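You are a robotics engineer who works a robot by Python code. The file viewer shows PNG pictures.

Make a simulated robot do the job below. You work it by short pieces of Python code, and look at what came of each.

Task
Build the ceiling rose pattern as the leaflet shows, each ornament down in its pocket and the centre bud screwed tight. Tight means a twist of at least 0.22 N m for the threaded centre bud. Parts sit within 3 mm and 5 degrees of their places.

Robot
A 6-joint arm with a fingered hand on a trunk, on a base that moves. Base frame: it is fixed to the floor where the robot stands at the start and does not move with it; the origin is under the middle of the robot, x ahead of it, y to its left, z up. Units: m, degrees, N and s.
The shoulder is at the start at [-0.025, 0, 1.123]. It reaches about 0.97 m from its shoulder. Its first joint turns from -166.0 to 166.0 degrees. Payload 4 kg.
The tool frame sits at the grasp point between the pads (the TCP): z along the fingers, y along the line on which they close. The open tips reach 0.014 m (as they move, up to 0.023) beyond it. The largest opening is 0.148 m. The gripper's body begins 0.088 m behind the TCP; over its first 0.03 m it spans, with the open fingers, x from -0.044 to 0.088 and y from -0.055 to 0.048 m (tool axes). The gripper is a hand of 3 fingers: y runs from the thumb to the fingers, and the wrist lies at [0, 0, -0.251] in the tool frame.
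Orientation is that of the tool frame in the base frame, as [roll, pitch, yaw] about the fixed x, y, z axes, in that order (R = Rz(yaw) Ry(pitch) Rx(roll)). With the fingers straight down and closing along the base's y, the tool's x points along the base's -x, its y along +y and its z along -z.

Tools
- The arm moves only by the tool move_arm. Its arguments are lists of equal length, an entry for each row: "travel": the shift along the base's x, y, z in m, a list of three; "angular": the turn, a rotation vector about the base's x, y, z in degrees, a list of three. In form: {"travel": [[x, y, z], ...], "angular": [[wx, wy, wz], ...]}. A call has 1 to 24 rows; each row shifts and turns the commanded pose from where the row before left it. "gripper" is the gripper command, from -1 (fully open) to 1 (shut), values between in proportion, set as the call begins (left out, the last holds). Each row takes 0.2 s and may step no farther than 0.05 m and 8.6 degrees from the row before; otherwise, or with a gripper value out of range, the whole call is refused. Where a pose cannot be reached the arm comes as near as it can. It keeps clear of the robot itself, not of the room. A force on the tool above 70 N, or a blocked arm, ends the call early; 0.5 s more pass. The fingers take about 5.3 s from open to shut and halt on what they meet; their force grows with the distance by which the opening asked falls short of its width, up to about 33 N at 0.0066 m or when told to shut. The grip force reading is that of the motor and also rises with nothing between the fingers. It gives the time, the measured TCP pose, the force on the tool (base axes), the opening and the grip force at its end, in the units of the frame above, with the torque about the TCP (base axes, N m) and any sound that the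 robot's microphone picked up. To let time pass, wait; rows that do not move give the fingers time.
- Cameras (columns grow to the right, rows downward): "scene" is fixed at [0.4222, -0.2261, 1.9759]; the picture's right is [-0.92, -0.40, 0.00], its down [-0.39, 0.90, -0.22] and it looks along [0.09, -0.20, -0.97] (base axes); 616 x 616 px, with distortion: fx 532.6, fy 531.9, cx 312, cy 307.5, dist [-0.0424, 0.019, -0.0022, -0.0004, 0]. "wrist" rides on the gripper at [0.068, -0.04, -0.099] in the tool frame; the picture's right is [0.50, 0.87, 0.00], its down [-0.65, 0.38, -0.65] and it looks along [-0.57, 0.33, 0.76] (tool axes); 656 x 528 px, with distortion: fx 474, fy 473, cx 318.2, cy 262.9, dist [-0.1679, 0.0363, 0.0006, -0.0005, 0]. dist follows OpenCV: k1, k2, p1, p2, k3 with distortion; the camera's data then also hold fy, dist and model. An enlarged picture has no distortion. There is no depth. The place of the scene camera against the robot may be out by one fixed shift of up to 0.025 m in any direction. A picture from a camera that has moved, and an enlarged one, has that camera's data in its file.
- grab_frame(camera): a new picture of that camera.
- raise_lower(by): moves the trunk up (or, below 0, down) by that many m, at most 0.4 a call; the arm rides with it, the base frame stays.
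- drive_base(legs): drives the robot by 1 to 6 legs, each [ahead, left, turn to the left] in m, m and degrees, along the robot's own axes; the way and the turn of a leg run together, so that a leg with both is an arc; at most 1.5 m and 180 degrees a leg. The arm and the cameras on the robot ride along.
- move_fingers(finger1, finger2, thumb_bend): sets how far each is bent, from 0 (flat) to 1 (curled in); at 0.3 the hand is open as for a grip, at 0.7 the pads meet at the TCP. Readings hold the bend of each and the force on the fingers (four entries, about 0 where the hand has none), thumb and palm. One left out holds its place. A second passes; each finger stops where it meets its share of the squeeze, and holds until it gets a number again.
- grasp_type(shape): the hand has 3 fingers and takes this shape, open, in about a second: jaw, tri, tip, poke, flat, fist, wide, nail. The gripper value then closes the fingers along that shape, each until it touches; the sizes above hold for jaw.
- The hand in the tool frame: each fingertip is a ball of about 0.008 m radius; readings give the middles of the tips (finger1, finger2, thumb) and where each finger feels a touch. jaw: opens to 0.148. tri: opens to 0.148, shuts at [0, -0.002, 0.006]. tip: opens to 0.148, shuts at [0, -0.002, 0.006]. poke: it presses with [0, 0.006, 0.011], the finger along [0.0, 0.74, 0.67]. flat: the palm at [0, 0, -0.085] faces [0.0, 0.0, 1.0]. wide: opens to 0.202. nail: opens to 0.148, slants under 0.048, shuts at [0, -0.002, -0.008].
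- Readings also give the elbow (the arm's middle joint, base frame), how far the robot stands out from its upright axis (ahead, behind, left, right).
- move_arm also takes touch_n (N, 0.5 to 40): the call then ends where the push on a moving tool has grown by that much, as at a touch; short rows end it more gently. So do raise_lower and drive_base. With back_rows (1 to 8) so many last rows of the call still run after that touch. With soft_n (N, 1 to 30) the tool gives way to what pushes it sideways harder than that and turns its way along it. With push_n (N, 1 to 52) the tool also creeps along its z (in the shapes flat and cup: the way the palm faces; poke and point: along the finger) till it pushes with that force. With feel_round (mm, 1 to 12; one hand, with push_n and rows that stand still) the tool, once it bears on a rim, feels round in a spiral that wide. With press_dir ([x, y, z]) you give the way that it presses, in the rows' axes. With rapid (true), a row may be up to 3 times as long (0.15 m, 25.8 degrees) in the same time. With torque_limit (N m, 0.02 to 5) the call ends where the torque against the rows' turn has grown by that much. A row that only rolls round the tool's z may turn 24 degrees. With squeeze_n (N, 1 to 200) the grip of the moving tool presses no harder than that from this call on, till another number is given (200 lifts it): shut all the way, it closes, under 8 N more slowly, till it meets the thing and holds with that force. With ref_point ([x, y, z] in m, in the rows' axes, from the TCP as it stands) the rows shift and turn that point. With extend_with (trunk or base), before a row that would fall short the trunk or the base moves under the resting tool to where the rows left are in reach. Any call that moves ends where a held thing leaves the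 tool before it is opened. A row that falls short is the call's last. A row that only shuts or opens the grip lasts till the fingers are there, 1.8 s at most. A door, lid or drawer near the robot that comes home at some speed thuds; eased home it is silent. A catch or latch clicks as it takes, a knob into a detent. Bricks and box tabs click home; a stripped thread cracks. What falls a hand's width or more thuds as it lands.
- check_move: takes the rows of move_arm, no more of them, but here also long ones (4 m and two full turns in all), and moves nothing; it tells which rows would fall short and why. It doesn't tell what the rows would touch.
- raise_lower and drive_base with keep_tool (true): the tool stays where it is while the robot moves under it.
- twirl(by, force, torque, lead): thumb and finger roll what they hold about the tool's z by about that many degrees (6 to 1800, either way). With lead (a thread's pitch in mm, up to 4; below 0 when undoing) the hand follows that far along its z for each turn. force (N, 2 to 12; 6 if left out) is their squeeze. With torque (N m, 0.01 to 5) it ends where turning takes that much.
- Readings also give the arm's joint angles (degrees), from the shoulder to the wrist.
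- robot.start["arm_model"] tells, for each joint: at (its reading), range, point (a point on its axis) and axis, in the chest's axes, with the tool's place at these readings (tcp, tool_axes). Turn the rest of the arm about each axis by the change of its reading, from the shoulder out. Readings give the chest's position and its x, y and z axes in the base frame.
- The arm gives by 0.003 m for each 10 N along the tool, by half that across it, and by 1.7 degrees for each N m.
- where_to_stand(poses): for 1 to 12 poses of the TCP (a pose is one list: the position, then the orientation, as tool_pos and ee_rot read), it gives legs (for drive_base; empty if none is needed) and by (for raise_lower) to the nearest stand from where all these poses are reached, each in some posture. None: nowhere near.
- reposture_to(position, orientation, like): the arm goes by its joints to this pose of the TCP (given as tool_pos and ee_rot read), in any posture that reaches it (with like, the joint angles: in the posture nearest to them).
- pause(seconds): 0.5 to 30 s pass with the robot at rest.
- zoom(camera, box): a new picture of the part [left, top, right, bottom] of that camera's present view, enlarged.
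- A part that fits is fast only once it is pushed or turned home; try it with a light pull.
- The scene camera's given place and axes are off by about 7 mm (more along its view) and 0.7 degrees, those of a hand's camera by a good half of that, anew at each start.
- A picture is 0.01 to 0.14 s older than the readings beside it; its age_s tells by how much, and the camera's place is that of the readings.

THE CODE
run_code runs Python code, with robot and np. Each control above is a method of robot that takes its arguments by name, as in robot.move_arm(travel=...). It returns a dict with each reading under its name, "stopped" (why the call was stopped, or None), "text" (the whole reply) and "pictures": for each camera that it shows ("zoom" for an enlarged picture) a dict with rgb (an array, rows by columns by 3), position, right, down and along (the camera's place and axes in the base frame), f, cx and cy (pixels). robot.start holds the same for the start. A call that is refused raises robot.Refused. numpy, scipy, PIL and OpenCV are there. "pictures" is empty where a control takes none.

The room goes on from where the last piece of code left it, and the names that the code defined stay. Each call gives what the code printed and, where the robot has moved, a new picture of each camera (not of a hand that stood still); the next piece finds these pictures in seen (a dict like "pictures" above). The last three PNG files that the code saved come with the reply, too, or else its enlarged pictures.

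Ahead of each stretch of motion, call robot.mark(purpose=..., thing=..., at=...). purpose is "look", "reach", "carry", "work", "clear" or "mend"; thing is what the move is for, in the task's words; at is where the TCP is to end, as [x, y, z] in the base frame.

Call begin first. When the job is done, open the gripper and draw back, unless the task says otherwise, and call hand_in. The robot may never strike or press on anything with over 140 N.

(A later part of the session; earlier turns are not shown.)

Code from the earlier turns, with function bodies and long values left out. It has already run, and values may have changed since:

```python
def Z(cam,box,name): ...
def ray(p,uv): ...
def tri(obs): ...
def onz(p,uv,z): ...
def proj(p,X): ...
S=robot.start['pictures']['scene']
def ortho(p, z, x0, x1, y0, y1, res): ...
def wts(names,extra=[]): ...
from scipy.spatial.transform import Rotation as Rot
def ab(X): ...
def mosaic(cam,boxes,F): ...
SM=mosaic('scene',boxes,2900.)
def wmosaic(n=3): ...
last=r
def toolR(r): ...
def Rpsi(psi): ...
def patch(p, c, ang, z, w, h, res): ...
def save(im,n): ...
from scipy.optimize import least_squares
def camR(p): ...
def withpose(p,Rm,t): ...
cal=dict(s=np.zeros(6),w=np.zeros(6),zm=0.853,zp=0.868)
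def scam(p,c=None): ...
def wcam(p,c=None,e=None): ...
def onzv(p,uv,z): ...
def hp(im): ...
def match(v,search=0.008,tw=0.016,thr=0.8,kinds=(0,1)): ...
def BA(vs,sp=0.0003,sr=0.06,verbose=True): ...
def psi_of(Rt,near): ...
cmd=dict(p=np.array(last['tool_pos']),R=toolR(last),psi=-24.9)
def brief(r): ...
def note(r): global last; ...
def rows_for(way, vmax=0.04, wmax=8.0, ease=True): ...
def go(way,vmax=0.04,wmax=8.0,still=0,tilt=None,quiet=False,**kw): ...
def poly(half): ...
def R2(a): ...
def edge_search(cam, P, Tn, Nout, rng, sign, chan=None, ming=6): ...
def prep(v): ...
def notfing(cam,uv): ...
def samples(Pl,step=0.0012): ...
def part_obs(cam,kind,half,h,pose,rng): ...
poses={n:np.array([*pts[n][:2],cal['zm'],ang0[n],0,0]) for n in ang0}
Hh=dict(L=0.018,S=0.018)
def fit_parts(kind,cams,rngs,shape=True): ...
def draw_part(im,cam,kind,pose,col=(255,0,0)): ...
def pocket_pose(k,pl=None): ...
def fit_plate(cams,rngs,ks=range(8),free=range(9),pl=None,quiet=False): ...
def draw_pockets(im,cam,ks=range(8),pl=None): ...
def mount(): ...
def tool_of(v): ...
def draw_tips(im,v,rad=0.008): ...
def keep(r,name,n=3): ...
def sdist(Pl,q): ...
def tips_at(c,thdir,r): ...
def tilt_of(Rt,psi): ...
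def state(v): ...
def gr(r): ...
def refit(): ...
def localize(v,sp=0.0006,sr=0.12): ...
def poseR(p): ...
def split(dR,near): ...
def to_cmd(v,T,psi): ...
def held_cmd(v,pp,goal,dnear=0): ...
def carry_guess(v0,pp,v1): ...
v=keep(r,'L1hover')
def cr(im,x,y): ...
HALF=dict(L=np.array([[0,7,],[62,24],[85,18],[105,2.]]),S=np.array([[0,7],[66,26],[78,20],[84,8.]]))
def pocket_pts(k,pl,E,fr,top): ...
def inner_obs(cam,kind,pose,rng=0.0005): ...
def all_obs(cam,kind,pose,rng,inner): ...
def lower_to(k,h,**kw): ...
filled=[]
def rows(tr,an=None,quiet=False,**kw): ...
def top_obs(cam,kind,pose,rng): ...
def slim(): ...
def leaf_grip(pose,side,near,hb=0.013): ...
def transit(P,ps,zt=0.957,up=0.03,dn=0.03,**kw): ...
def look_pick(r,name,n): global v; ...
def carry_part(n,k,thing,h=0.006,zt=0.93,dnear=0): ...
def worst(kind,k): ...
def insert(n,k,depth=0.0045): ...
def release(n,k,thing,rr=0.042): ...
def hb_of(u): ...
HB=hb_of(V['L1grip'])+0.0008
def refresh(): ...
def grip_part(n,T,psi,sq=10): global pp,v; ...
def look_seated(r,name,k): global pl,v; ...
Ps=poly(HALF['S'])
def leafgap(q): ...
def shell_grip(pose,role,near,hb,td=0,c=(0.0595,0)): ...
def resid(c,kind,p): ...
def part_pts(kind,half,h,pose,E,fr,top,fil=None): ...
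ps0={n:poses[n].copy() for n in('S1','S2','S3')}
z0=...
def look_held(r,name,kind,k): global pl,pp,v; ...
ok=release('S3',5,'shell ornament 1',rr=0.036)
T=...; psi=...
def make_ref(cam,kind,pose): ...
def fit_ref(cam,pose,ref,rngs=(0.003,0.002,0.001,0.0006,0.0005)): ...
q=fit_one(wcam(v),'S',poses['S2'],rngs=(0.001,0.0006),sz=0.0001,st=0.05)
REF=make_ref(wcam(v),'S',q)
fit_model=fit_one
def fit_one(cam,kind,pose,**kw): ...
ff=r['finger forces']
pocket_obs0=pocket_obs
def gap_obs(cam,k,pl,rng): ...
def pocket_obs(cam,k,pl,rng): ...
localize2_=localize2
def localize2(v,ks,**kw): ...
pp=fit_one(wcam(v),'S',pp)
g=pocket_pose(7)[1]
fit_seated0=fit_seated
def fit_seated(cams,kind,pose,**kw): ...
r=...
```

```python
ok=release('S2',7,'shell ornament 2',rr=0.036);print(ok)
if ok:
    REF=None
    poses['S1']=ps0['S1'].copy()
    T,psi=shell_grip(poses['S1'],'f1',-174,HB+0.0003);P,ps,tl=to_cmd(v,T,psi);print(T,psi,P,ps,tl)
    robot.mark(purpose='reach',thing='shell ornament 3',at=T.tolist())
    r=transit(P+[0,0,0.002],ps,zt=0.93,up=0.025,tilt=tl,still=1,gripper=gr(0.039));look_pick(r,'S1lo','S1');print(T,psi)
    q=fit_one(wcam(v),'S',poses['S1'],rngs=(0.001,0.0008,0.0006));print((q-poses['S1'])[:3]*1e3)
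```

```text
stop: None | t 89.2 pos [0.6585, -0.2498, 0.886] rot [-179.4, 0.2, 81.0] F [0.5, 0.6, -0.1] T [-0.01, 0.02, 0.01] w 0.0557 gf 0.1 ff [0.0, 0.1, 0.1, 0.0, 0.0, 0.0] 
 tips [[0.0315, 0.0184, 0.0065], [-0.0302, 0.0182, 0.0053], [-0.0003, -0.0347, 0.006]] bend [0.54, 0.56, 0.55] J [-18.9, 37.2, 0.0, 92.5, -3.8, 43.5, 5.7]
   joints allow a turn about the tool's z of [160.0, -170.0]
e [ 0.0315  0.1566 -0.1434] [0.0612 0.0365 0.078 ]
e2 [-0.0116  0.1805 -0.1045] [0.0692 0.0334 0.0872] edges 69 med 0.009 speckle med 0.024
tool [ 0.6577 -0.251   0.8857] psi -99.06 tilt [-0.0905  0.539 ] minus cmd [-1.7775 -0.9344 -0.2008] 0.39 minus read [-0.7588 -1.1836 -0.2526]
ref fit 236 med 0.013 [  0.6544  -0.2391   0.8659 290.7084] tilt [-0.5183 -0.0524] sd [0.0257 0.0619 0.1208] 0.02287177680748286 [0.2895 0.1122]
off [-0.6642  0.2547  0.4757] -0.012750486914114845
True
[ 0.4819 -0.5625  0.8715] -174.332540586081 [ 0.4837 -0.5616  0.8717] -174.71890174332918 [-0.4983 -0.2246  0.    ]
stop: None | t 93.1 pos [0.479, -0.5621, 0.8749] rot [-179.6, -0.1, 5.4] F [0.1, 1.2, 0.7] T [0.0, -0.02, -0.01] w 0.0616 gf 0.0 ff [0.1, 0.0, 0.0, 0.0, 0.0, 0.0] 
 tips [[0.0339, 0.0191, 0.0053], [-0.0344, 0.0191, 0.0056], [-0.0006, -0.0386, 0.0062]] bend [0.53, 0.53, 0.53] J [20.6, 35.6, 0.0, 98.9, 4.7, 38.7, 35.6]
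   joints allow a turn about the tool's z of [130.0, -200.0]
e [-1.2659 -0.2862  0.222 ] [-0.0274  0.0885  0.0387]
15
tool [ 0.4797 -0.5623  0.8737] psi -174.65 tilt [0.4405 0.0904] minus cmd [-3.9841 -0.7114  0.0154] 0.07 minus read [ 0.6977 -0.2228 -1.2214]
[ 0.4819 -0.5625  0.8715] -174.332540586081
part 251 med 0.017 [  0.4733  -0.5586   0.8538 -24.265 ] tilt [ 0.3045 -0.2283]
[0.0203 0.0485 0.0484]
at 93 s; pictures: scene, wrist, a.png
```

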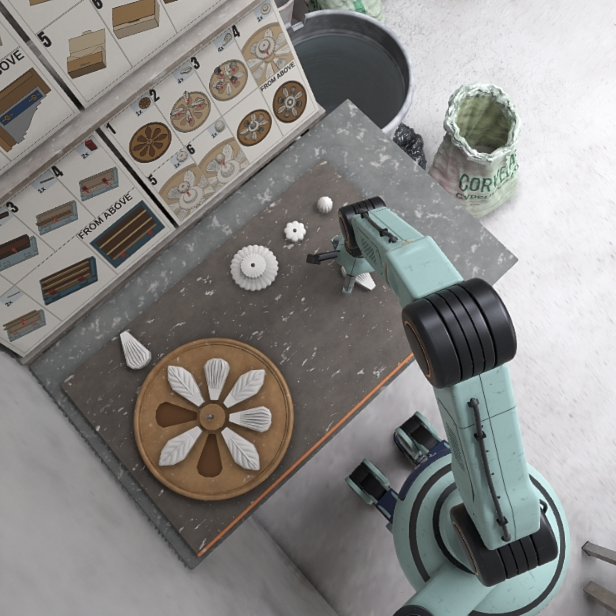

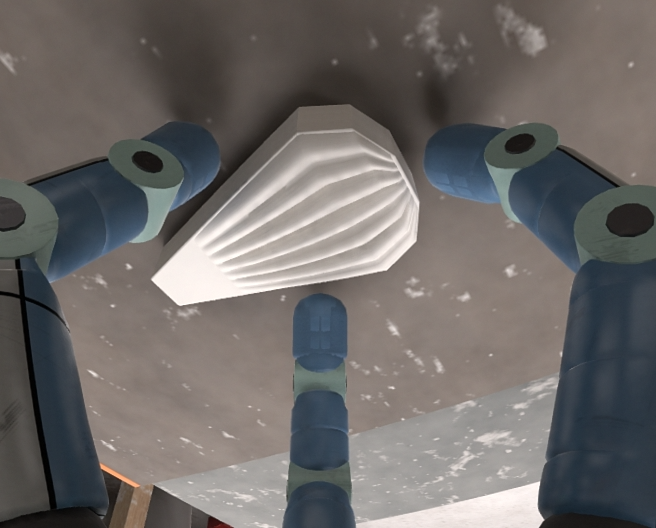

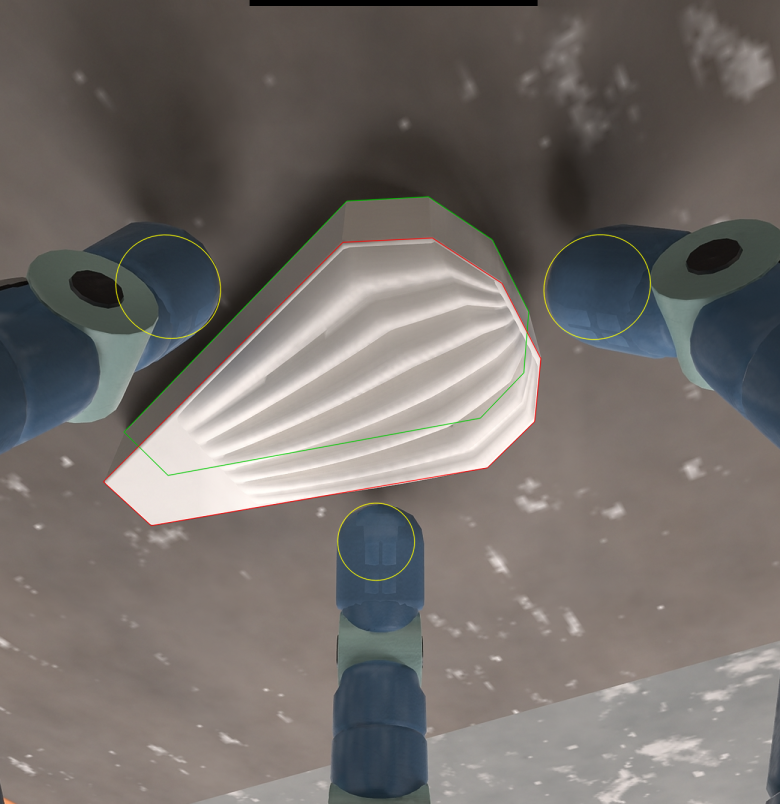

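```python
r=grip_part('S1',T-[0.001,0,0],psi)
ff=r['finger forces']
if min(ff[0],ff[1],ff[4])>2 and np.abs(np.degrees(pp[4:])).max()<3: r=carry_part('S1',1,'shell ornament 3',zt=0.965,dnear=45)
```

```text
stop: None | t 94.5 pos [0.4805, -0.5621, 0.8713] rot [-179.5, 0.0, 5.8] F [0.2, 0.1, -0.5] T [-0.02, 0.0, -0.01] w 0.0446 gf 10.0 ff [8.8, 8.6, 0.0, 0.0, 8.2, 0.1] 
 tips [[0.0265, 0.0138, 0.0052], [-0.0254, 0.0144, 0.0061], [0.0001, -0.0296, 0.0068]] bend [0.59, 0.58, 0.58] J [20.3, 35.9, 0.0, 98.8, 4.7, 38.6, 35.3]
   mean force [-0.14, 0.1, 0.06]
   touch [[0.0209, 0.0122, 0.0044], [-0.0222, 0.0107, 0.0064], [-0.0015, -0.0242, 0.0058]]
   joints allow a turn about the tool's z of [130.0, -200.0]
e [-0.4372 -1.024   0.693 ] [ 0.007  -0.0203  0.0473]
tool [ 0.4815 -0.5617  0.8714] psi -174.13 tilt [0.3865 0.0785] minus cmd [-3.3591  0.107  -0.0043] 0.27 minus read [1.0293 0.3726 0.1427]
part 153 med 0.016 [  0.4727  -0.5579   0.8544 -24.3807] tilt [-0.4653 -0.4722]
moved [-0.5751  0.7054  0.5577] -0.04813310662760628 hb 0.0013848271109812016
[ 0.7165 -0.1275  0.8934] -129.29914247509964 [-0.0061  0.6629  0.    ]
stop: None | t 99.4 pos [0.713, -0.1287, 0.8934] rot [-179.2, 0.2, 50.7] F [0.5, 1.3, -0.7] T [-0.01, 0.0, 0.03] w 0.0445 gf 10.1 ff [9.1, 8.8, 0.0, 0.0, 8.8, 0.0] 
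 tips [[0.0249, 0.0157, 0.0052], [-0.0254, 0.0144, 0.0061], [-0.0006, -0.0298, 0.0047]] bend [0.59, 0.58, 0.58] J [-30.9, 44.4, 0.0, 77.4, -4.4, 52.4, 47.6]
   mean force [0.24, 0.3, -0.93]
   touch [[0.0207, 0.0118, 0.0048], [-0.0216, 0.0108, 0.0058], [-0.0011, -0.0244, 0.0048]]
   joints allow a turn about the tool's z of [120.0, -220.0]
e [-0.6171 -0.8894  0.4982] [-0.022   0.0089 -0.0075]
e2 [-0.6129 -0.8717  0.5176] [-0.0198  0.0118 -0.0083] edges 107 med 0.011 speckle med 0.027
tool [ 0.7134 -0.1295  0.8937] psi -129.20 tilt [0.4148 0.8614] minus cmd [-3.0808 -1.9852  0.2329] 0.10 minus read [ 0.3783 -0.7697  0.2791]
part 154 med 0.011 [ 0.7043 -0.1332  0.8766 20.2209] tilt [0.6733 0.2886]
28 matches; OFF mm [ 0.3299 -2.2144] above plate 6.14 yaw -0.50 tilt [0.6733 0.2886]
at 99 s; pictures: scene, wrist, b.png, a.png
```

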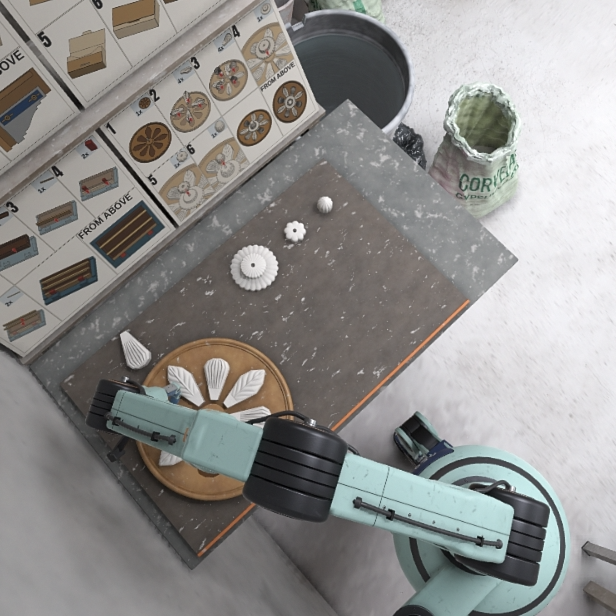

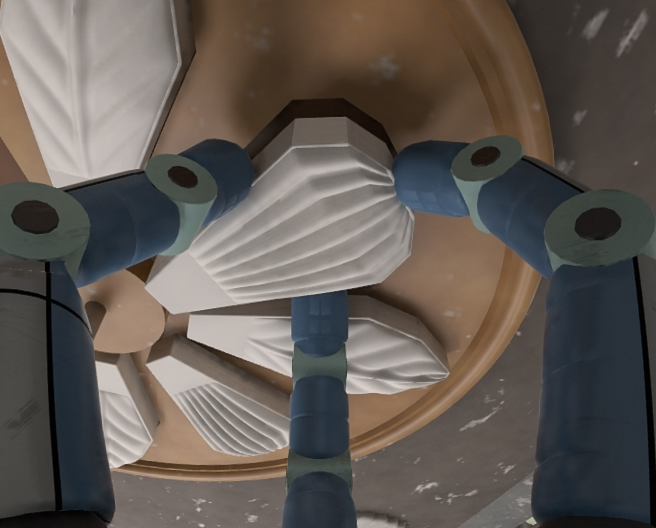

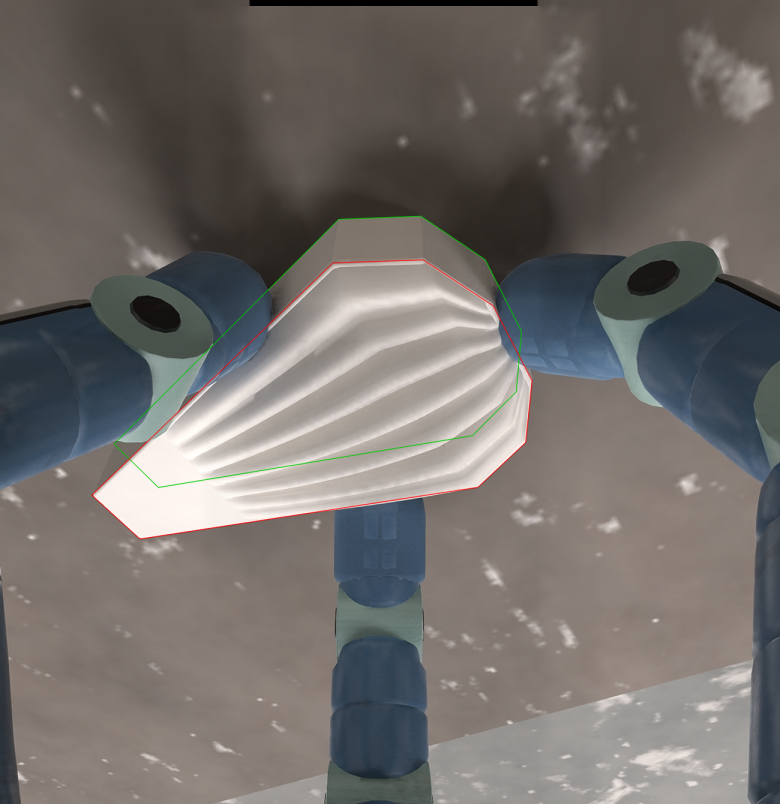

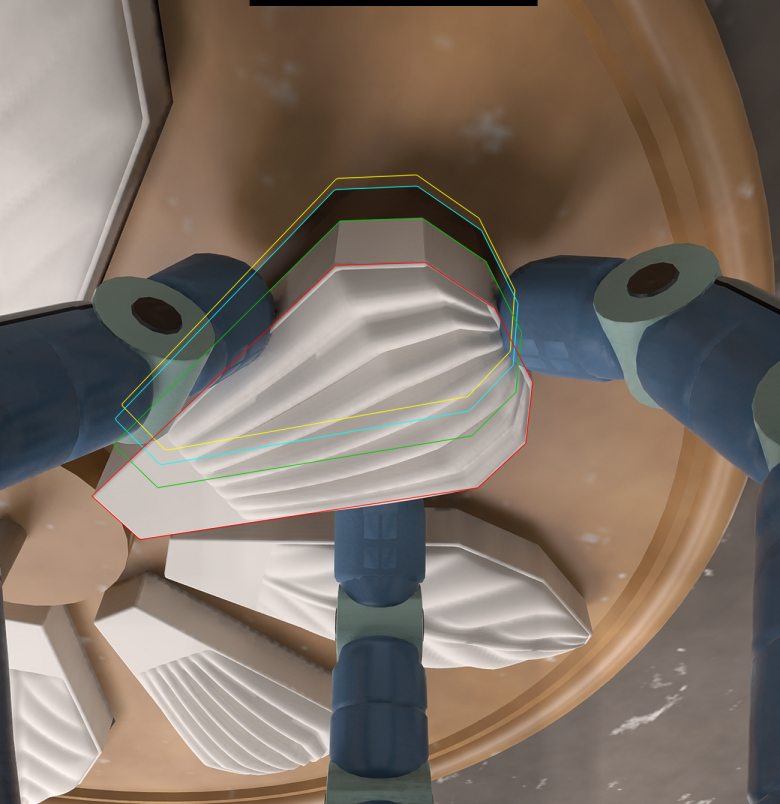

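```python
r=insert('S1',1,depth=0.004)
```

```text
step [-0.4504  2.4935 -4.5417] 0.5002616264018229 [-0.6708 -0.2944]
e [-0.3697  0.7749  0.6813] [-0.0172  0.0126 -0.0152]
e2 [-0.2924  0.7478  0.4375] [-0.0662 -0.0279 -0.04  ] edges 94 med 0.007 speckle med 0.042
tool [ 0.7124 -0.1268  0.8895] psi -128.71 tilt [-0.5132  0.4382] minus cmd [-3.6418 -1.7817  0.5949] 0.09 minus read [ 0.4669 -0.2728  0.1994]
part 155 med 0.012 [ 0.7035 -0.1309  0.8724 20.7174] tilt [-0.2716 -0.1285]
24 matches; OFF mm [-0.5063  0.1081] above plate 1.96 yaw -0.00 tilt [-0.2716 -0.1285]
worst 0.44 low 1.83
stop: stopped in row 5: the force on the tool changed by as much as was asked; the commanded pose now lies on the row's line, as far along as the tool got | t 101.6 pos [0.7135, -0.1266, 0.8871] rot [179.9, 0.5, 51.3] F [-0.4, 0.0, 1.2] T [0.07, 0.0, 0.02] w 0.0446 gf 9.9 ff [8.9, 9.8, 0.0, 0.0, 9.4, 0.0] 
 tips [[0.0258, 0.0152, 0.0063], [-0.0254, 0.0144, 0.0061], [-0.0006, -0.0298, 0.0047]] bend [0.59, 0.58, 0.58] J [-31.6, 44.8, 0.0, 77.9, -5.7, 51.3, 48.6]
   touch [[0.021, 0.0111, 0.0057], [-0.0216, 0.0106, 0.0064], [-0.0002, -0.0241, 0.005]]
   joints allow a turn about the tool's z of [120.0, -220.0]
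   stopped in row 5 the force on the tool changed by as much as was asked; the commanded pose now lies on the row's line, as far along as the tool got
e [ 0.2211 -0.0066  0.0351] [0.0432 0.057  0.1485]
e2 [ 0.2499 -0.0296 -0.069 ] [0.0238 0.038  0.1383] edges 54 med 0.011 speckle med 0.042
tool [ 0.7129 -0.1255  0.8878] psi -128.68 tilt [-0.4181  0.3829] minus cmd [-0.5785  1.0691  0.7398] 0.02 minus read [-0.5785  1.0691  0.7398]
part 152 med 0.012 [ 0.7041 -0.1295  0.871  21.0993] tilt [0.0149 0.2553]
27 matches; OFF mm [0.1341 1.4992] above plate 0.49 yaw 0.38 tilt [0.0149 0.2553]
at 102 s; pictures: scene, wrist, a.png
```

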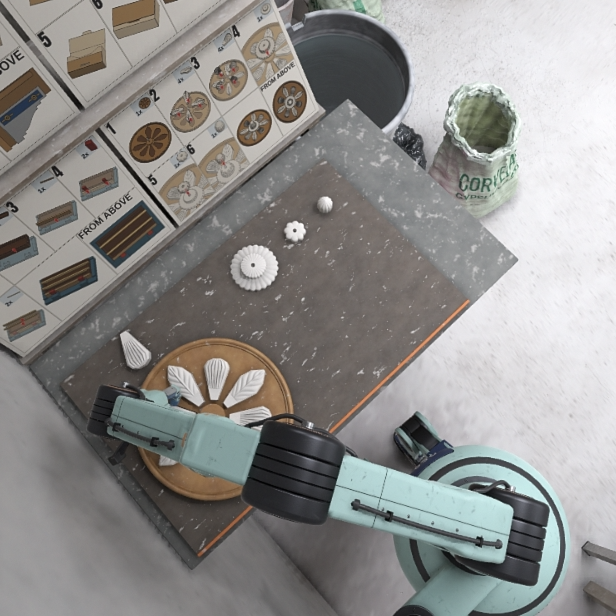

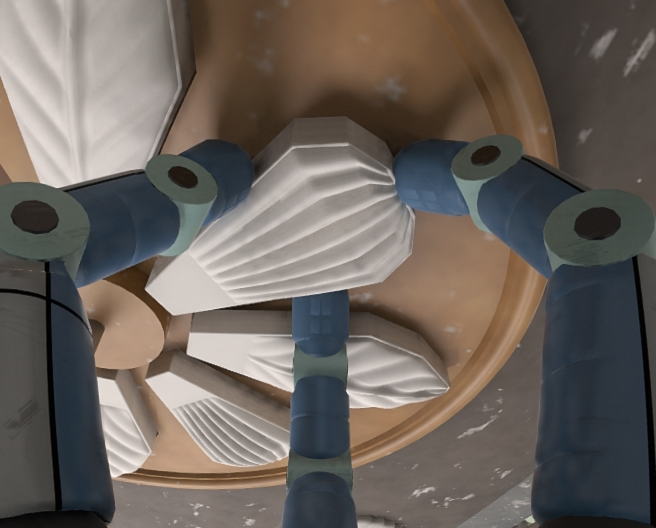

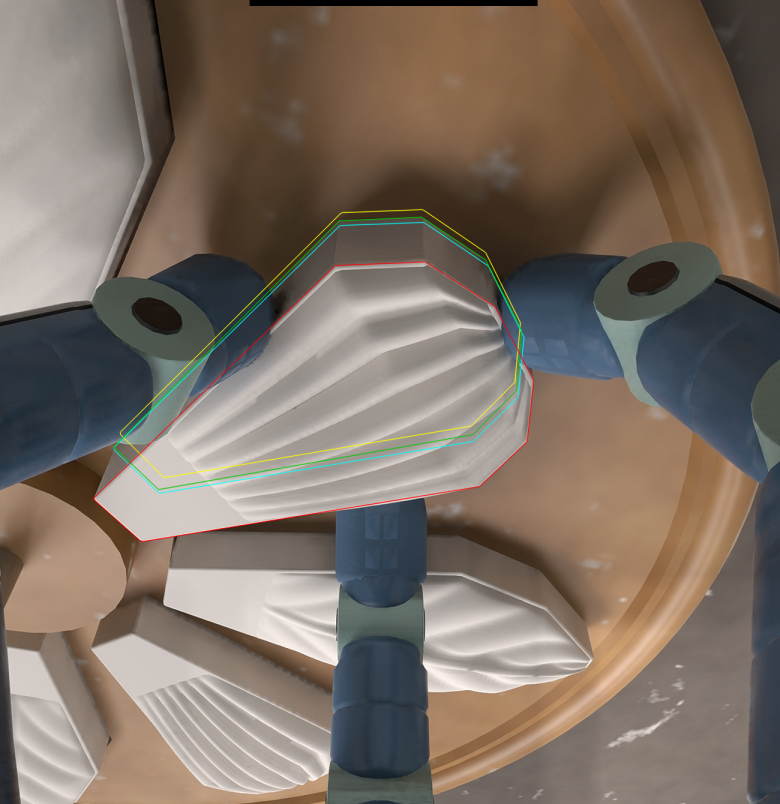

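```python
r=rows([[0,-0.0006,0.0004],[0,-0.0006,0],[0,0,0],[0,0,0]],[[0,0,-0.05],[0,0,0],[0,0,0],[0,0,0]]);look_held(r,'S1m','S',1);print(worst('S',1))
```

```text
stop: None | t 102.4 pos [0.7121, -0.1264, 0.8883] rot [179.9, 0.6, 51.3] F [0.3, -0.9, -0.4] T [0.02, 0.0, 0.01] w 0.0446 gf 10.5 ff [8.8, 9.6, 0.0, 0.0, 9.2, 0.1] 
 tips [[0.0258, 0.0152, 0.0063], [-0.0254, 0.0144, 0.0061], [-0.0006, -0.0298, 0.0047]] bend [0.58, 0.58, 0.58] J [-31.5, 44.8, 0.0, 77.8, -5.7, 51.4, 48.6]
   mean force [-0.32, 0.2, -0.5]
   touch [[0.0208, 0.0118, 0.0057], [-0.022, 0.0106, 0.0066], [-0.001, -0.0243, 0.0053]]
   joints allow a turn about the tool's z of [120.0, -220.0]
e [0.5495 0.8049 0.1895] [ 0.0733  0.036  -0.0001]
e2 [0.614  0.7228 0.034 ] [ 0.0456  0.0312 -0.0135] edges 57 med 0.014 speckle med 0.035
tool [ 0.7133 -0.1265  0.8876] psi -128.70 tilt [-0.492  0.398] minus cmd [-0.1863  1.3453  0.0937] 0.05 minus read [ 1.2137 -0.0547 -0.7063]
part 155 med 0.014 [ 0.7045 -0.1305  0.8706 21.0555] tilt [-0.5446  0.4148]
25 matches; OFF mm [0.518  0.4693] above plate 0.17 yaw 0.33 tilt [-0.5446  0.4148]
(np.float64(0.7402264163022457), np.float64(-0.23782352693568765))
at 102 s; pictures: scene, wrist, a.png
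```

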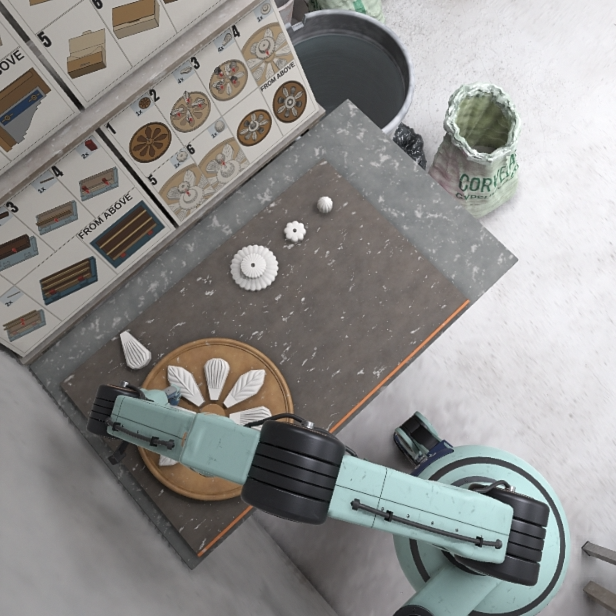

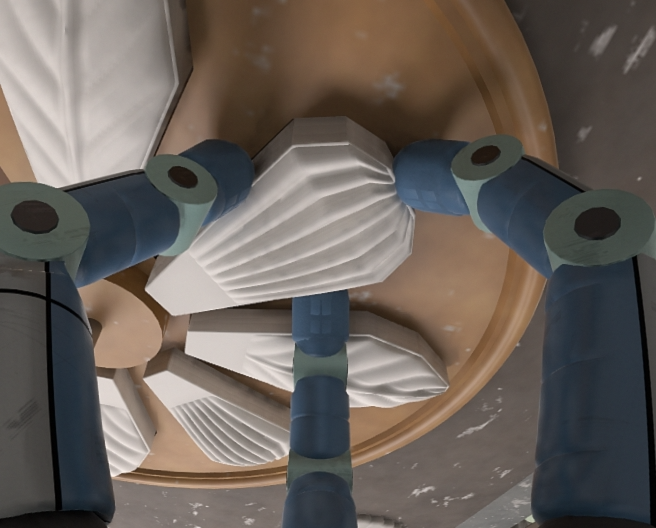

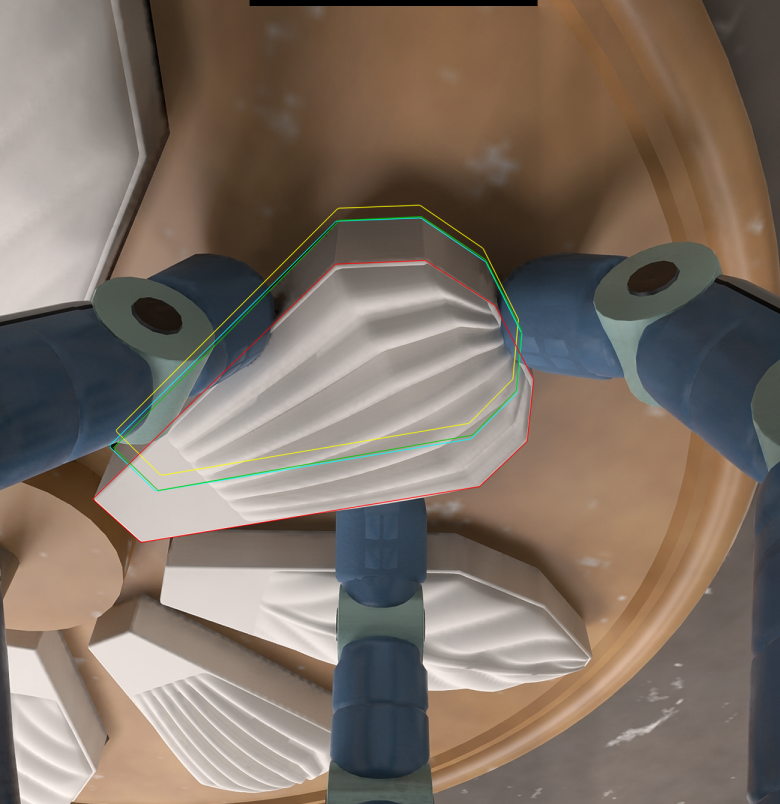

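```python
r=rows([[-0.0004,-0.0005,0],[0,0,-0.0005]]+[[0,0,-0.001]]*4,[[0,0,-0.2]]+[[0,0,0]]*5,touch_n=3);look_held(r,'S1in','S',1);print(worst('S',1))
```

```text
stop: None | t 103.9 pos [0.7117, -0.1258, 0.8832] rot [179.8, 0.6, 51.3] F [-0.7, 0.7, 2.9] T [0.05, -0.05, 0.01] w 0.0446 gf 10.1 ff [11.8, 9.8, 0.0, 0.1, 9.3, 0.0] 
 tips [[0.025, 0.0152, 0.0067], [-0.0254, 0.0144, 0.0061], [-0.0006, -0.0298, 0.0047]] bend [0.59, 0.58, 0.58] J [-31.4, 45.0, 0.0, 78.0, -5.7, 50.9, 48.6]
   touch [[0.022, 0.0118, 0.0079], [-0.0218, 0.011, 0.0061], [-0.0012, -0.0238, 0.0046]]
   joints allow a turn about the tool's z of [120.0, -220.0]
e [ 1.5492 -0.7822  0.7309] [0.0994 0.0492 0.0867]
e2 [ 1.6132 -0.8802  0.4575] [0.0499 0.0068 0.0676] edges 63 med 0.008 speckle med 0.019
tool [ 0.7129 -0.1273  0.8844] psi -128.72 tilt [-0.4705  0.3491] minus cmd [-0.1796  1.0089  1.3721] 0.23 minus read [ 1.2204 -1.4911  1.1721]
seated: n 121 med 0.021 off mm [-0.0477 -0.4917 -0.5022] yaw -0.71 tilt [-1.0919  0.8019]
22 matches; OFF mm [ 0.0812 -0.8615] above plate -3.55 yaw -0.39 tilt [-1.0919  0.8019]
(np.float64(1.0197997278406283), np.float64(-4.358272304733513))
at 104 s; pictures: scene, wrist, a.png
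```

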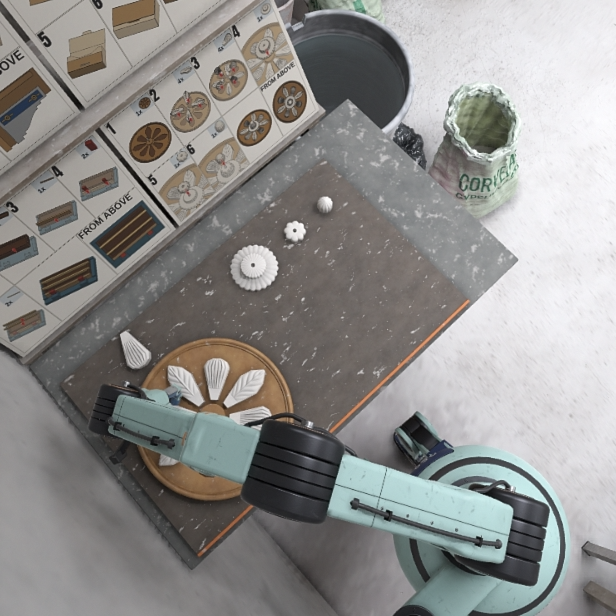

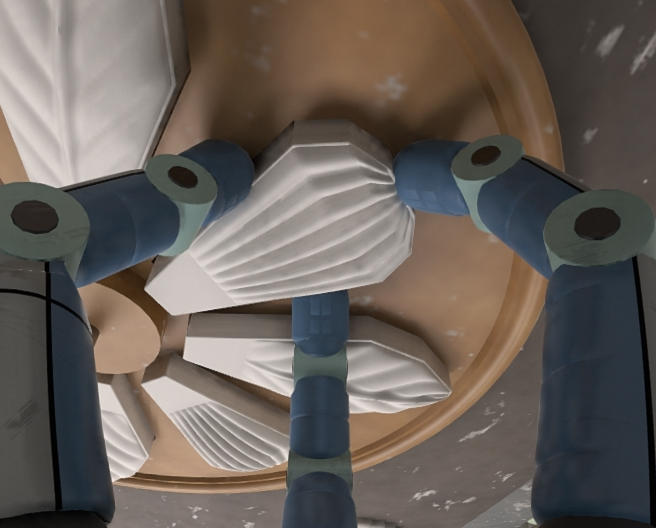

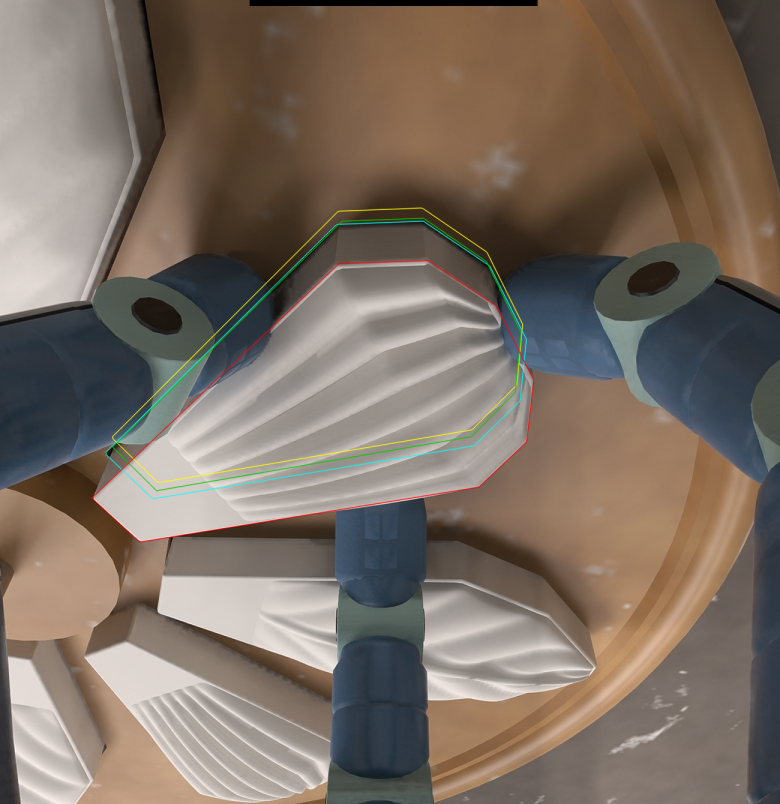

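```python
ok=release('S1',1,'shell ornament 3',rr=0.036);print(ok)
o=least_squares(lambda x:[sdist(Ps,q)[0]-0.008 for q in tips_at(x[:2],-19,x[2])],[0.058,-0.003,0.034]);print(o.x)
c4=o.x[:2]
poses['S4'][2]=cal['zm']+z0;poses['S4']=fit_one(scam(SM),'S',poses['S4'],rngs=(0.002,0.0012),sz=1e-6,st=1e-4)
T,psi=shell_grip(poses['S4'],'th',-140,HB+0.0003,td=-19,c=c4);P,ps,tl=to_cmd(v,T,psi);print(T,psi,P,ps,tl)
sh=np.array(last['chest position'])+0.03*np.array(last['chest axes'][0]);print(sh,np.linalg.norm((T-sh)[:2]),last['robot x, y, heading'],last['stands out'])
d=P-cmd['p']
for ex in(0,0.004):
    print(robot.check_move(travel=[[0,0,0.04],[d[0]+ex,d[1],0],[0,0,d[2]-0.04]],angular=[[0,0,0],[0,0,ps-cmd['psi']],[0,0,0]])['text'])
```

```text
stop: None | t 105.8 pos [0.7135, -0.127, 0.8855] rot [179.9, 0.6, 51.3] F [0.1, -0.5, 0.1] T [-0.05, -0.02, -0.03] w 0.0559 gf 0.1 ff [0.1, 0.1, 0.0, 0.0, 0.0, 0.1] 
 tips [[0.0333, 0.0198, 0.0054], [-0.0297, 0.0183, 0.0057], [-0.0003, -0.0352, 0.005]] bend [0.54, 0.55, 0.55] J [-31.4, 45.0, 0.0, 77.8, -5.7, 51.2, 48.6]
   joints allow a turn about the tool's z of [120.0, -220.0]
e [ 0.3471 -0.6027 -0.0597] [0.0711 0.0934 0.0679]
e2 [ 0.4409 -0.6141 -0.1552] [0.0472 0.1009 0.0431] edges 67 med 0.012 speckle med 0.025
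tool [ 0.7134 -0.127   0.8857] psi -128.69 tilt [-0.4803  0.3777] minus cmd [0.3394 1.3388 0.2475] 0.26 minus read [-0.0606  0.0388  0.2475]
seated: n 161 med 0.028 off mm [-0.6576 -0.3408  0.0201] yaw -0.43 tilt [-0.1628  0.4362]
True
[ 0.0583 -0.0027  0.0336]
part 119 med 0.029 [  0.8354  -0.215    0.8538 146.4293] tilt [0. 0.]
[ 0.83   -0.2081  0.8715] -142.57074463861431 [ 0.8297 -0.2095  0.8712] -142.82803226568794 [ 0.3757 -0.4819 -0.    ]
[ 0.1102 -0.1905  1.1241] 0.7200619890774961 [0.1331, -0.1978, -25.1] [0.555, 0.279, 0.416, 0.26]
every row is in reach
fingertips at the last pose, as now bent (base frame): [[0.867, -0.203, 0.865], [0.816, -0.241, 0.866], [0.808, -0.18, 0.866]]
would fall short: row 2, 3 (row 2: the arm is stretched; short by 0.005 m and 0.0 degrees; no clear posture reaches the last pose from here; it does with the base 0.1 m ahead and 0.0 to the left; it does with the tool turned by [-2.0, -15.0, 0.0] degrees about the base axes; with extend_with the robot looks for a place from which the rows are in reach)
fingertips at the last pose, as now bent (base frame): [[0.871, -0.203, 0.865], [0.82, -0.241, 0.866], [0.812, -0.18, 0.866]]
at 106 s; pictures: scene, wrist, a.png
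```

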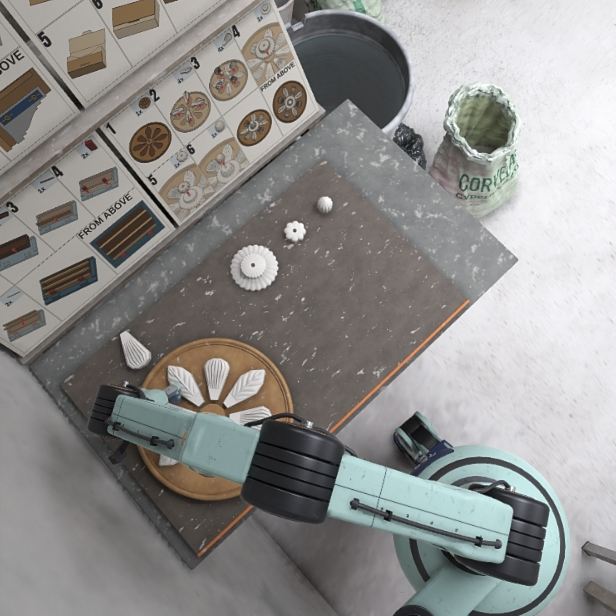

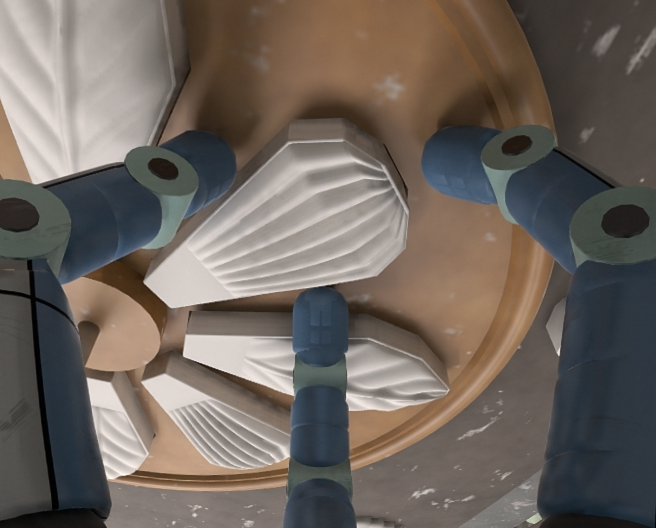

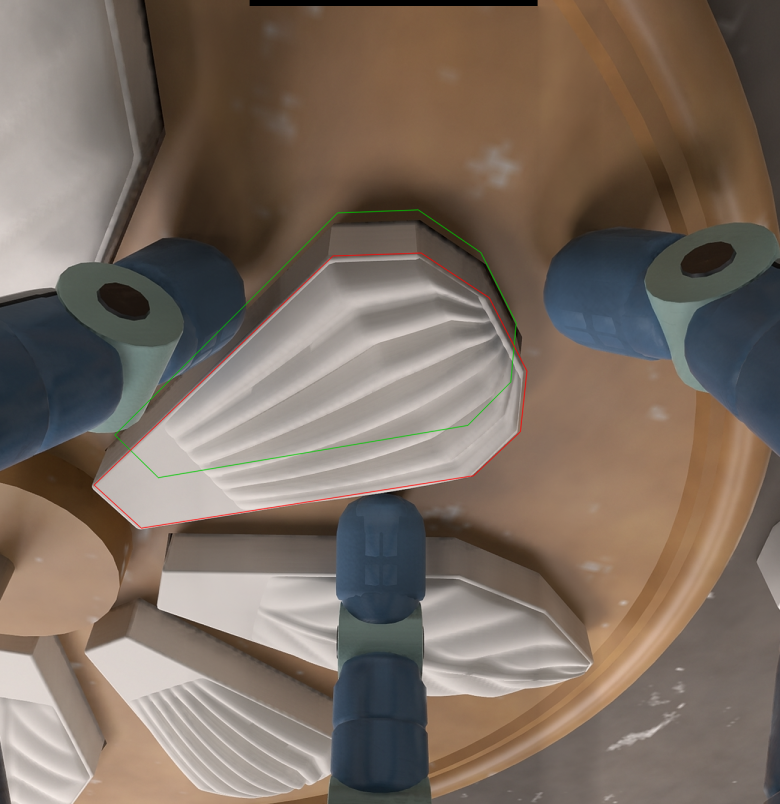

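```python
ka=[ab(onz(scam(S),uv,0.46))[0] for uv in[(394,431),(405,420),(416,412)]];print(ka)
if max(ka)<0.385:
    robot.mark(purpose='reach',thing='shell ornament 4',at=T.tolist())
    p0=cmd['p'].copy()
    r=go([(p0+[0,0,0.028],cmd['psi']),(p0+[0.008,-0.006,0.04],cmd['psi']-2),(np.r_[P[:2]-[0.027,-0.004],p0[2]+0.04],ps)],vmax=0.025,gripper=gr(0.039))
    r=note(robot.drive_base(legs=[[0.025,0.007,0]]));brief(r);print(r['robot x, y, heading'])
    cmd['p']=np.array(r['tool_pos']);cmd['psi']=psi_of(toolR(r),cmd['psi'])
    look_pick(r,'S4hi','S4');print(T,psi)
    q=fit_one(wcam(v),'S',poses['S4'],rngs=(0.002,0.001,0.0008,0.0006));print((q-poses['S4'])[:3]*1e3)
```

```text
[np.float64(0.3288802801261371), np.float64(0.3295094158911372), np.float64(0.32428118753134744)]
stop: None | t 107.9 pos [0.8023, -0.2039, 0.9265] rot [-179.6, 0.9, 37.4] F [-0.5, 0.8, -0.4] T [-0.01, -0.01, 0.0] w 0.0629 gf 0.1 ff [0.1, 0.0, 0.1, 0.0, 0.0, 0.0] 
 tips [[0.0341, 0.02, 0.0055], [-0.0334, 0.0192, 0.0065], [0.0001, -0.0389, 0.0041]] bend [0.53, 0.53, 0.53] J [-24.3, 58.4, 0.0, 42.1, -3.6, 73.4, 52.8]
   joints allow a turn about the tool's z of [120.0, -220.0]
stop: stopped in leg 1: the robot was blocked (the scanner: something stands in the base's way); the commanded pose is now the measured one | t 109.6 pos [0.8022, -0.2039, 0.9263] rot [-179.6, 0.9, 37.5] F [-0.5, 1.2, -0.3] T [0.01, -0.03, 0.0] w 0.0629 gf 0.1 ff [0.0, 0.0, 0.0, 0.1, 0.0, 0.0] 
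 tips [[0.0341, 0.02, 0.0055], [-0.0334, 0.0192, 0.0065], [0.0001, -0.0389, 0.0041]] bend [0.53, 0.53, 0.53] J [-24.4, 58.2, 0.0, 42.3, -3.7, 73.3, 52.9]
   stops so far 1
   stopped in leg 1 the robot was blocked (the scanner: something stands in the base's way); the commanded pose is now the measured one
[0.1331, -0.1979, -25.1]
e [ 0.9258 -0.4176 -0.2656] [-0.0509  0.0416 -0.0142]
103
tool [ 0.8033 -0.2042  0.9262] psi -142.55 tilt [-0.3345  0.8583] minus cmd [ 1.1129 -0.3162 -0.1405] -0.05 minus read [ 1.1129 -0.3162 -0.1405]
[ 0.83   -0.2081  0.8715] -142.57074463861431
part 189 med 0.016 [  0.8354  -0.2149   0.8538 146.6344] tilt [ 0.8635 -0.8374]
[0.0052 0.0856 0.0168]
at 110 s; pictures: scene, wrist, a.png
```

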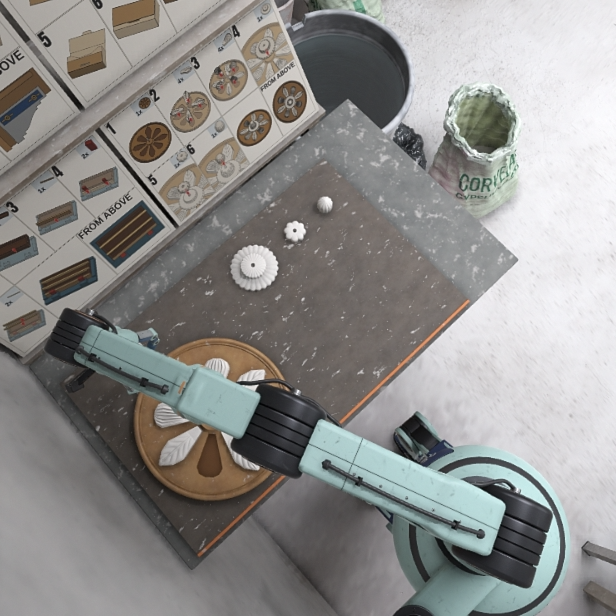

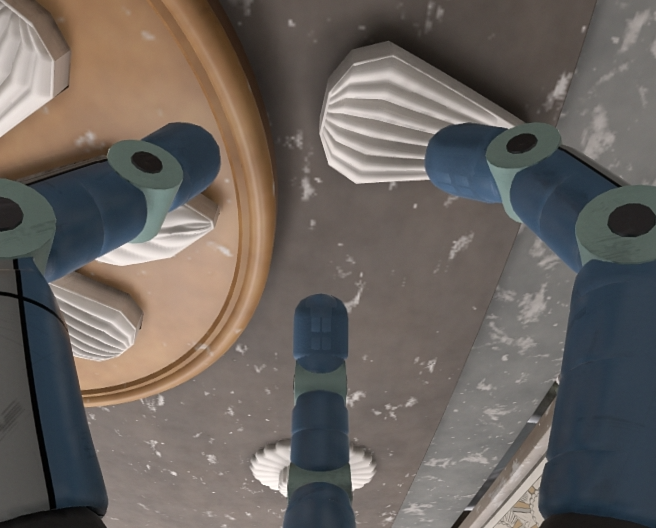

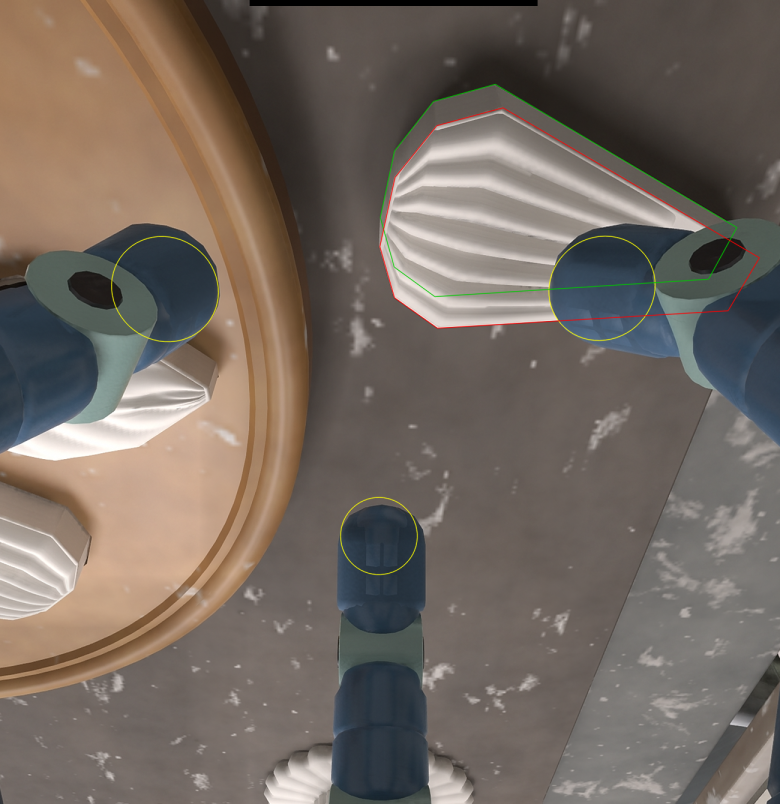

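```python
tp,Rt=tool_of(v);a,tl=split(Rot.from_rotvec([0,-1.5,0],degrees=True)*Rpsi(psi)*Rt.inv(),0)
d=T+[0,0,0.002]-tp;print(d,a,tl)
fr=np.array([0.15,0.35,0.35,0.15]);dz=np.array([-0.002,-0.005,-0.007,-0.009]);rest=d[2]-dz.sum()
tr=[[d[0]*f,d[1]*f,z] for f,z in zip(fr,dz)]+[[0,0,rest*f] for f in(0.25,0.25,0.22,0.18,0.1)]+[[0,0,0]]
an=[[tl[0]*f,tl[1]*f,a*f] for f in(0.3,0.4,0.3,0)]+[[0,0,0]]*6
q=robot.check_move(travel=np.array(tr,float).tolist(),angular=np.array(an,float).tolist());print(q['text'])
if q['text'].startswith('every'):
    r=rows(tr,an);look_pick(r,'S4lo','S4');print(T,psi)
    q=fit_one(wcam(v),'S',poses['S4'],rngs=(0.002,0.001,0.0008,0.0006));print((q-poses['S4'])[:3]*1e3)
```

```text
[ 0.0267 -0.0039 -0.0527] -0.0168649652779148 [ 0.3343 -2.3584  0.    ]
every row is in reach
fingertips at the last pose, as now bent (base frame): [[0.869, -0.203, 0.868], [0.815, -0.244, 0.867], [0.806, -0.177, 0.868]]
stop: None | t 111.7 pos [0.8301, -0.2086, 0.8718] rot [179.2, -1.3, 37.3] F [0.6, 0.1, -0.1] T [0.03, 0.02, 0.02] w 0.0629 gf 0.1 ff [0.0, 0.0, 0.0, 0.0, 0.1, 0.0] 
 tips [[0.0341, 0.02, 0.0055], [-0.0334, 0.0192, 0.0065], [0.0001, -0.0389, 0.0041]] bend [0.53, 0.53, 0.53] J [-23.7, 67.8, 0.0, 31.5, -3.0, 72.2, 51.9]
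   joints allow a turn about the tool's z of [120.0, -220.0]
   stops so far 1
e [ 0.687  -0.5859  0.1186] [ 0.0477 -0.013  -0.0216]
38
tool [ 0.8302 -0.208   0.8728] psi -142.57 tilt [ 0.2086 -1.4625] minus cmd [ 1.321  -0.2232 -0.8314] -0.05 minus read [0.1075 0.5719 0.9716]
[ 0.83   -0.2081  0.8715] -142.57074463861431
part 223 med 0.025 [  0.8353  -0.2149   0.854  146.5374] tilt [ 0.704  -0.3033]
[-0.0588  0.1063  0.1715]
at 112 s; pictures: scene, wrist, a.png
```

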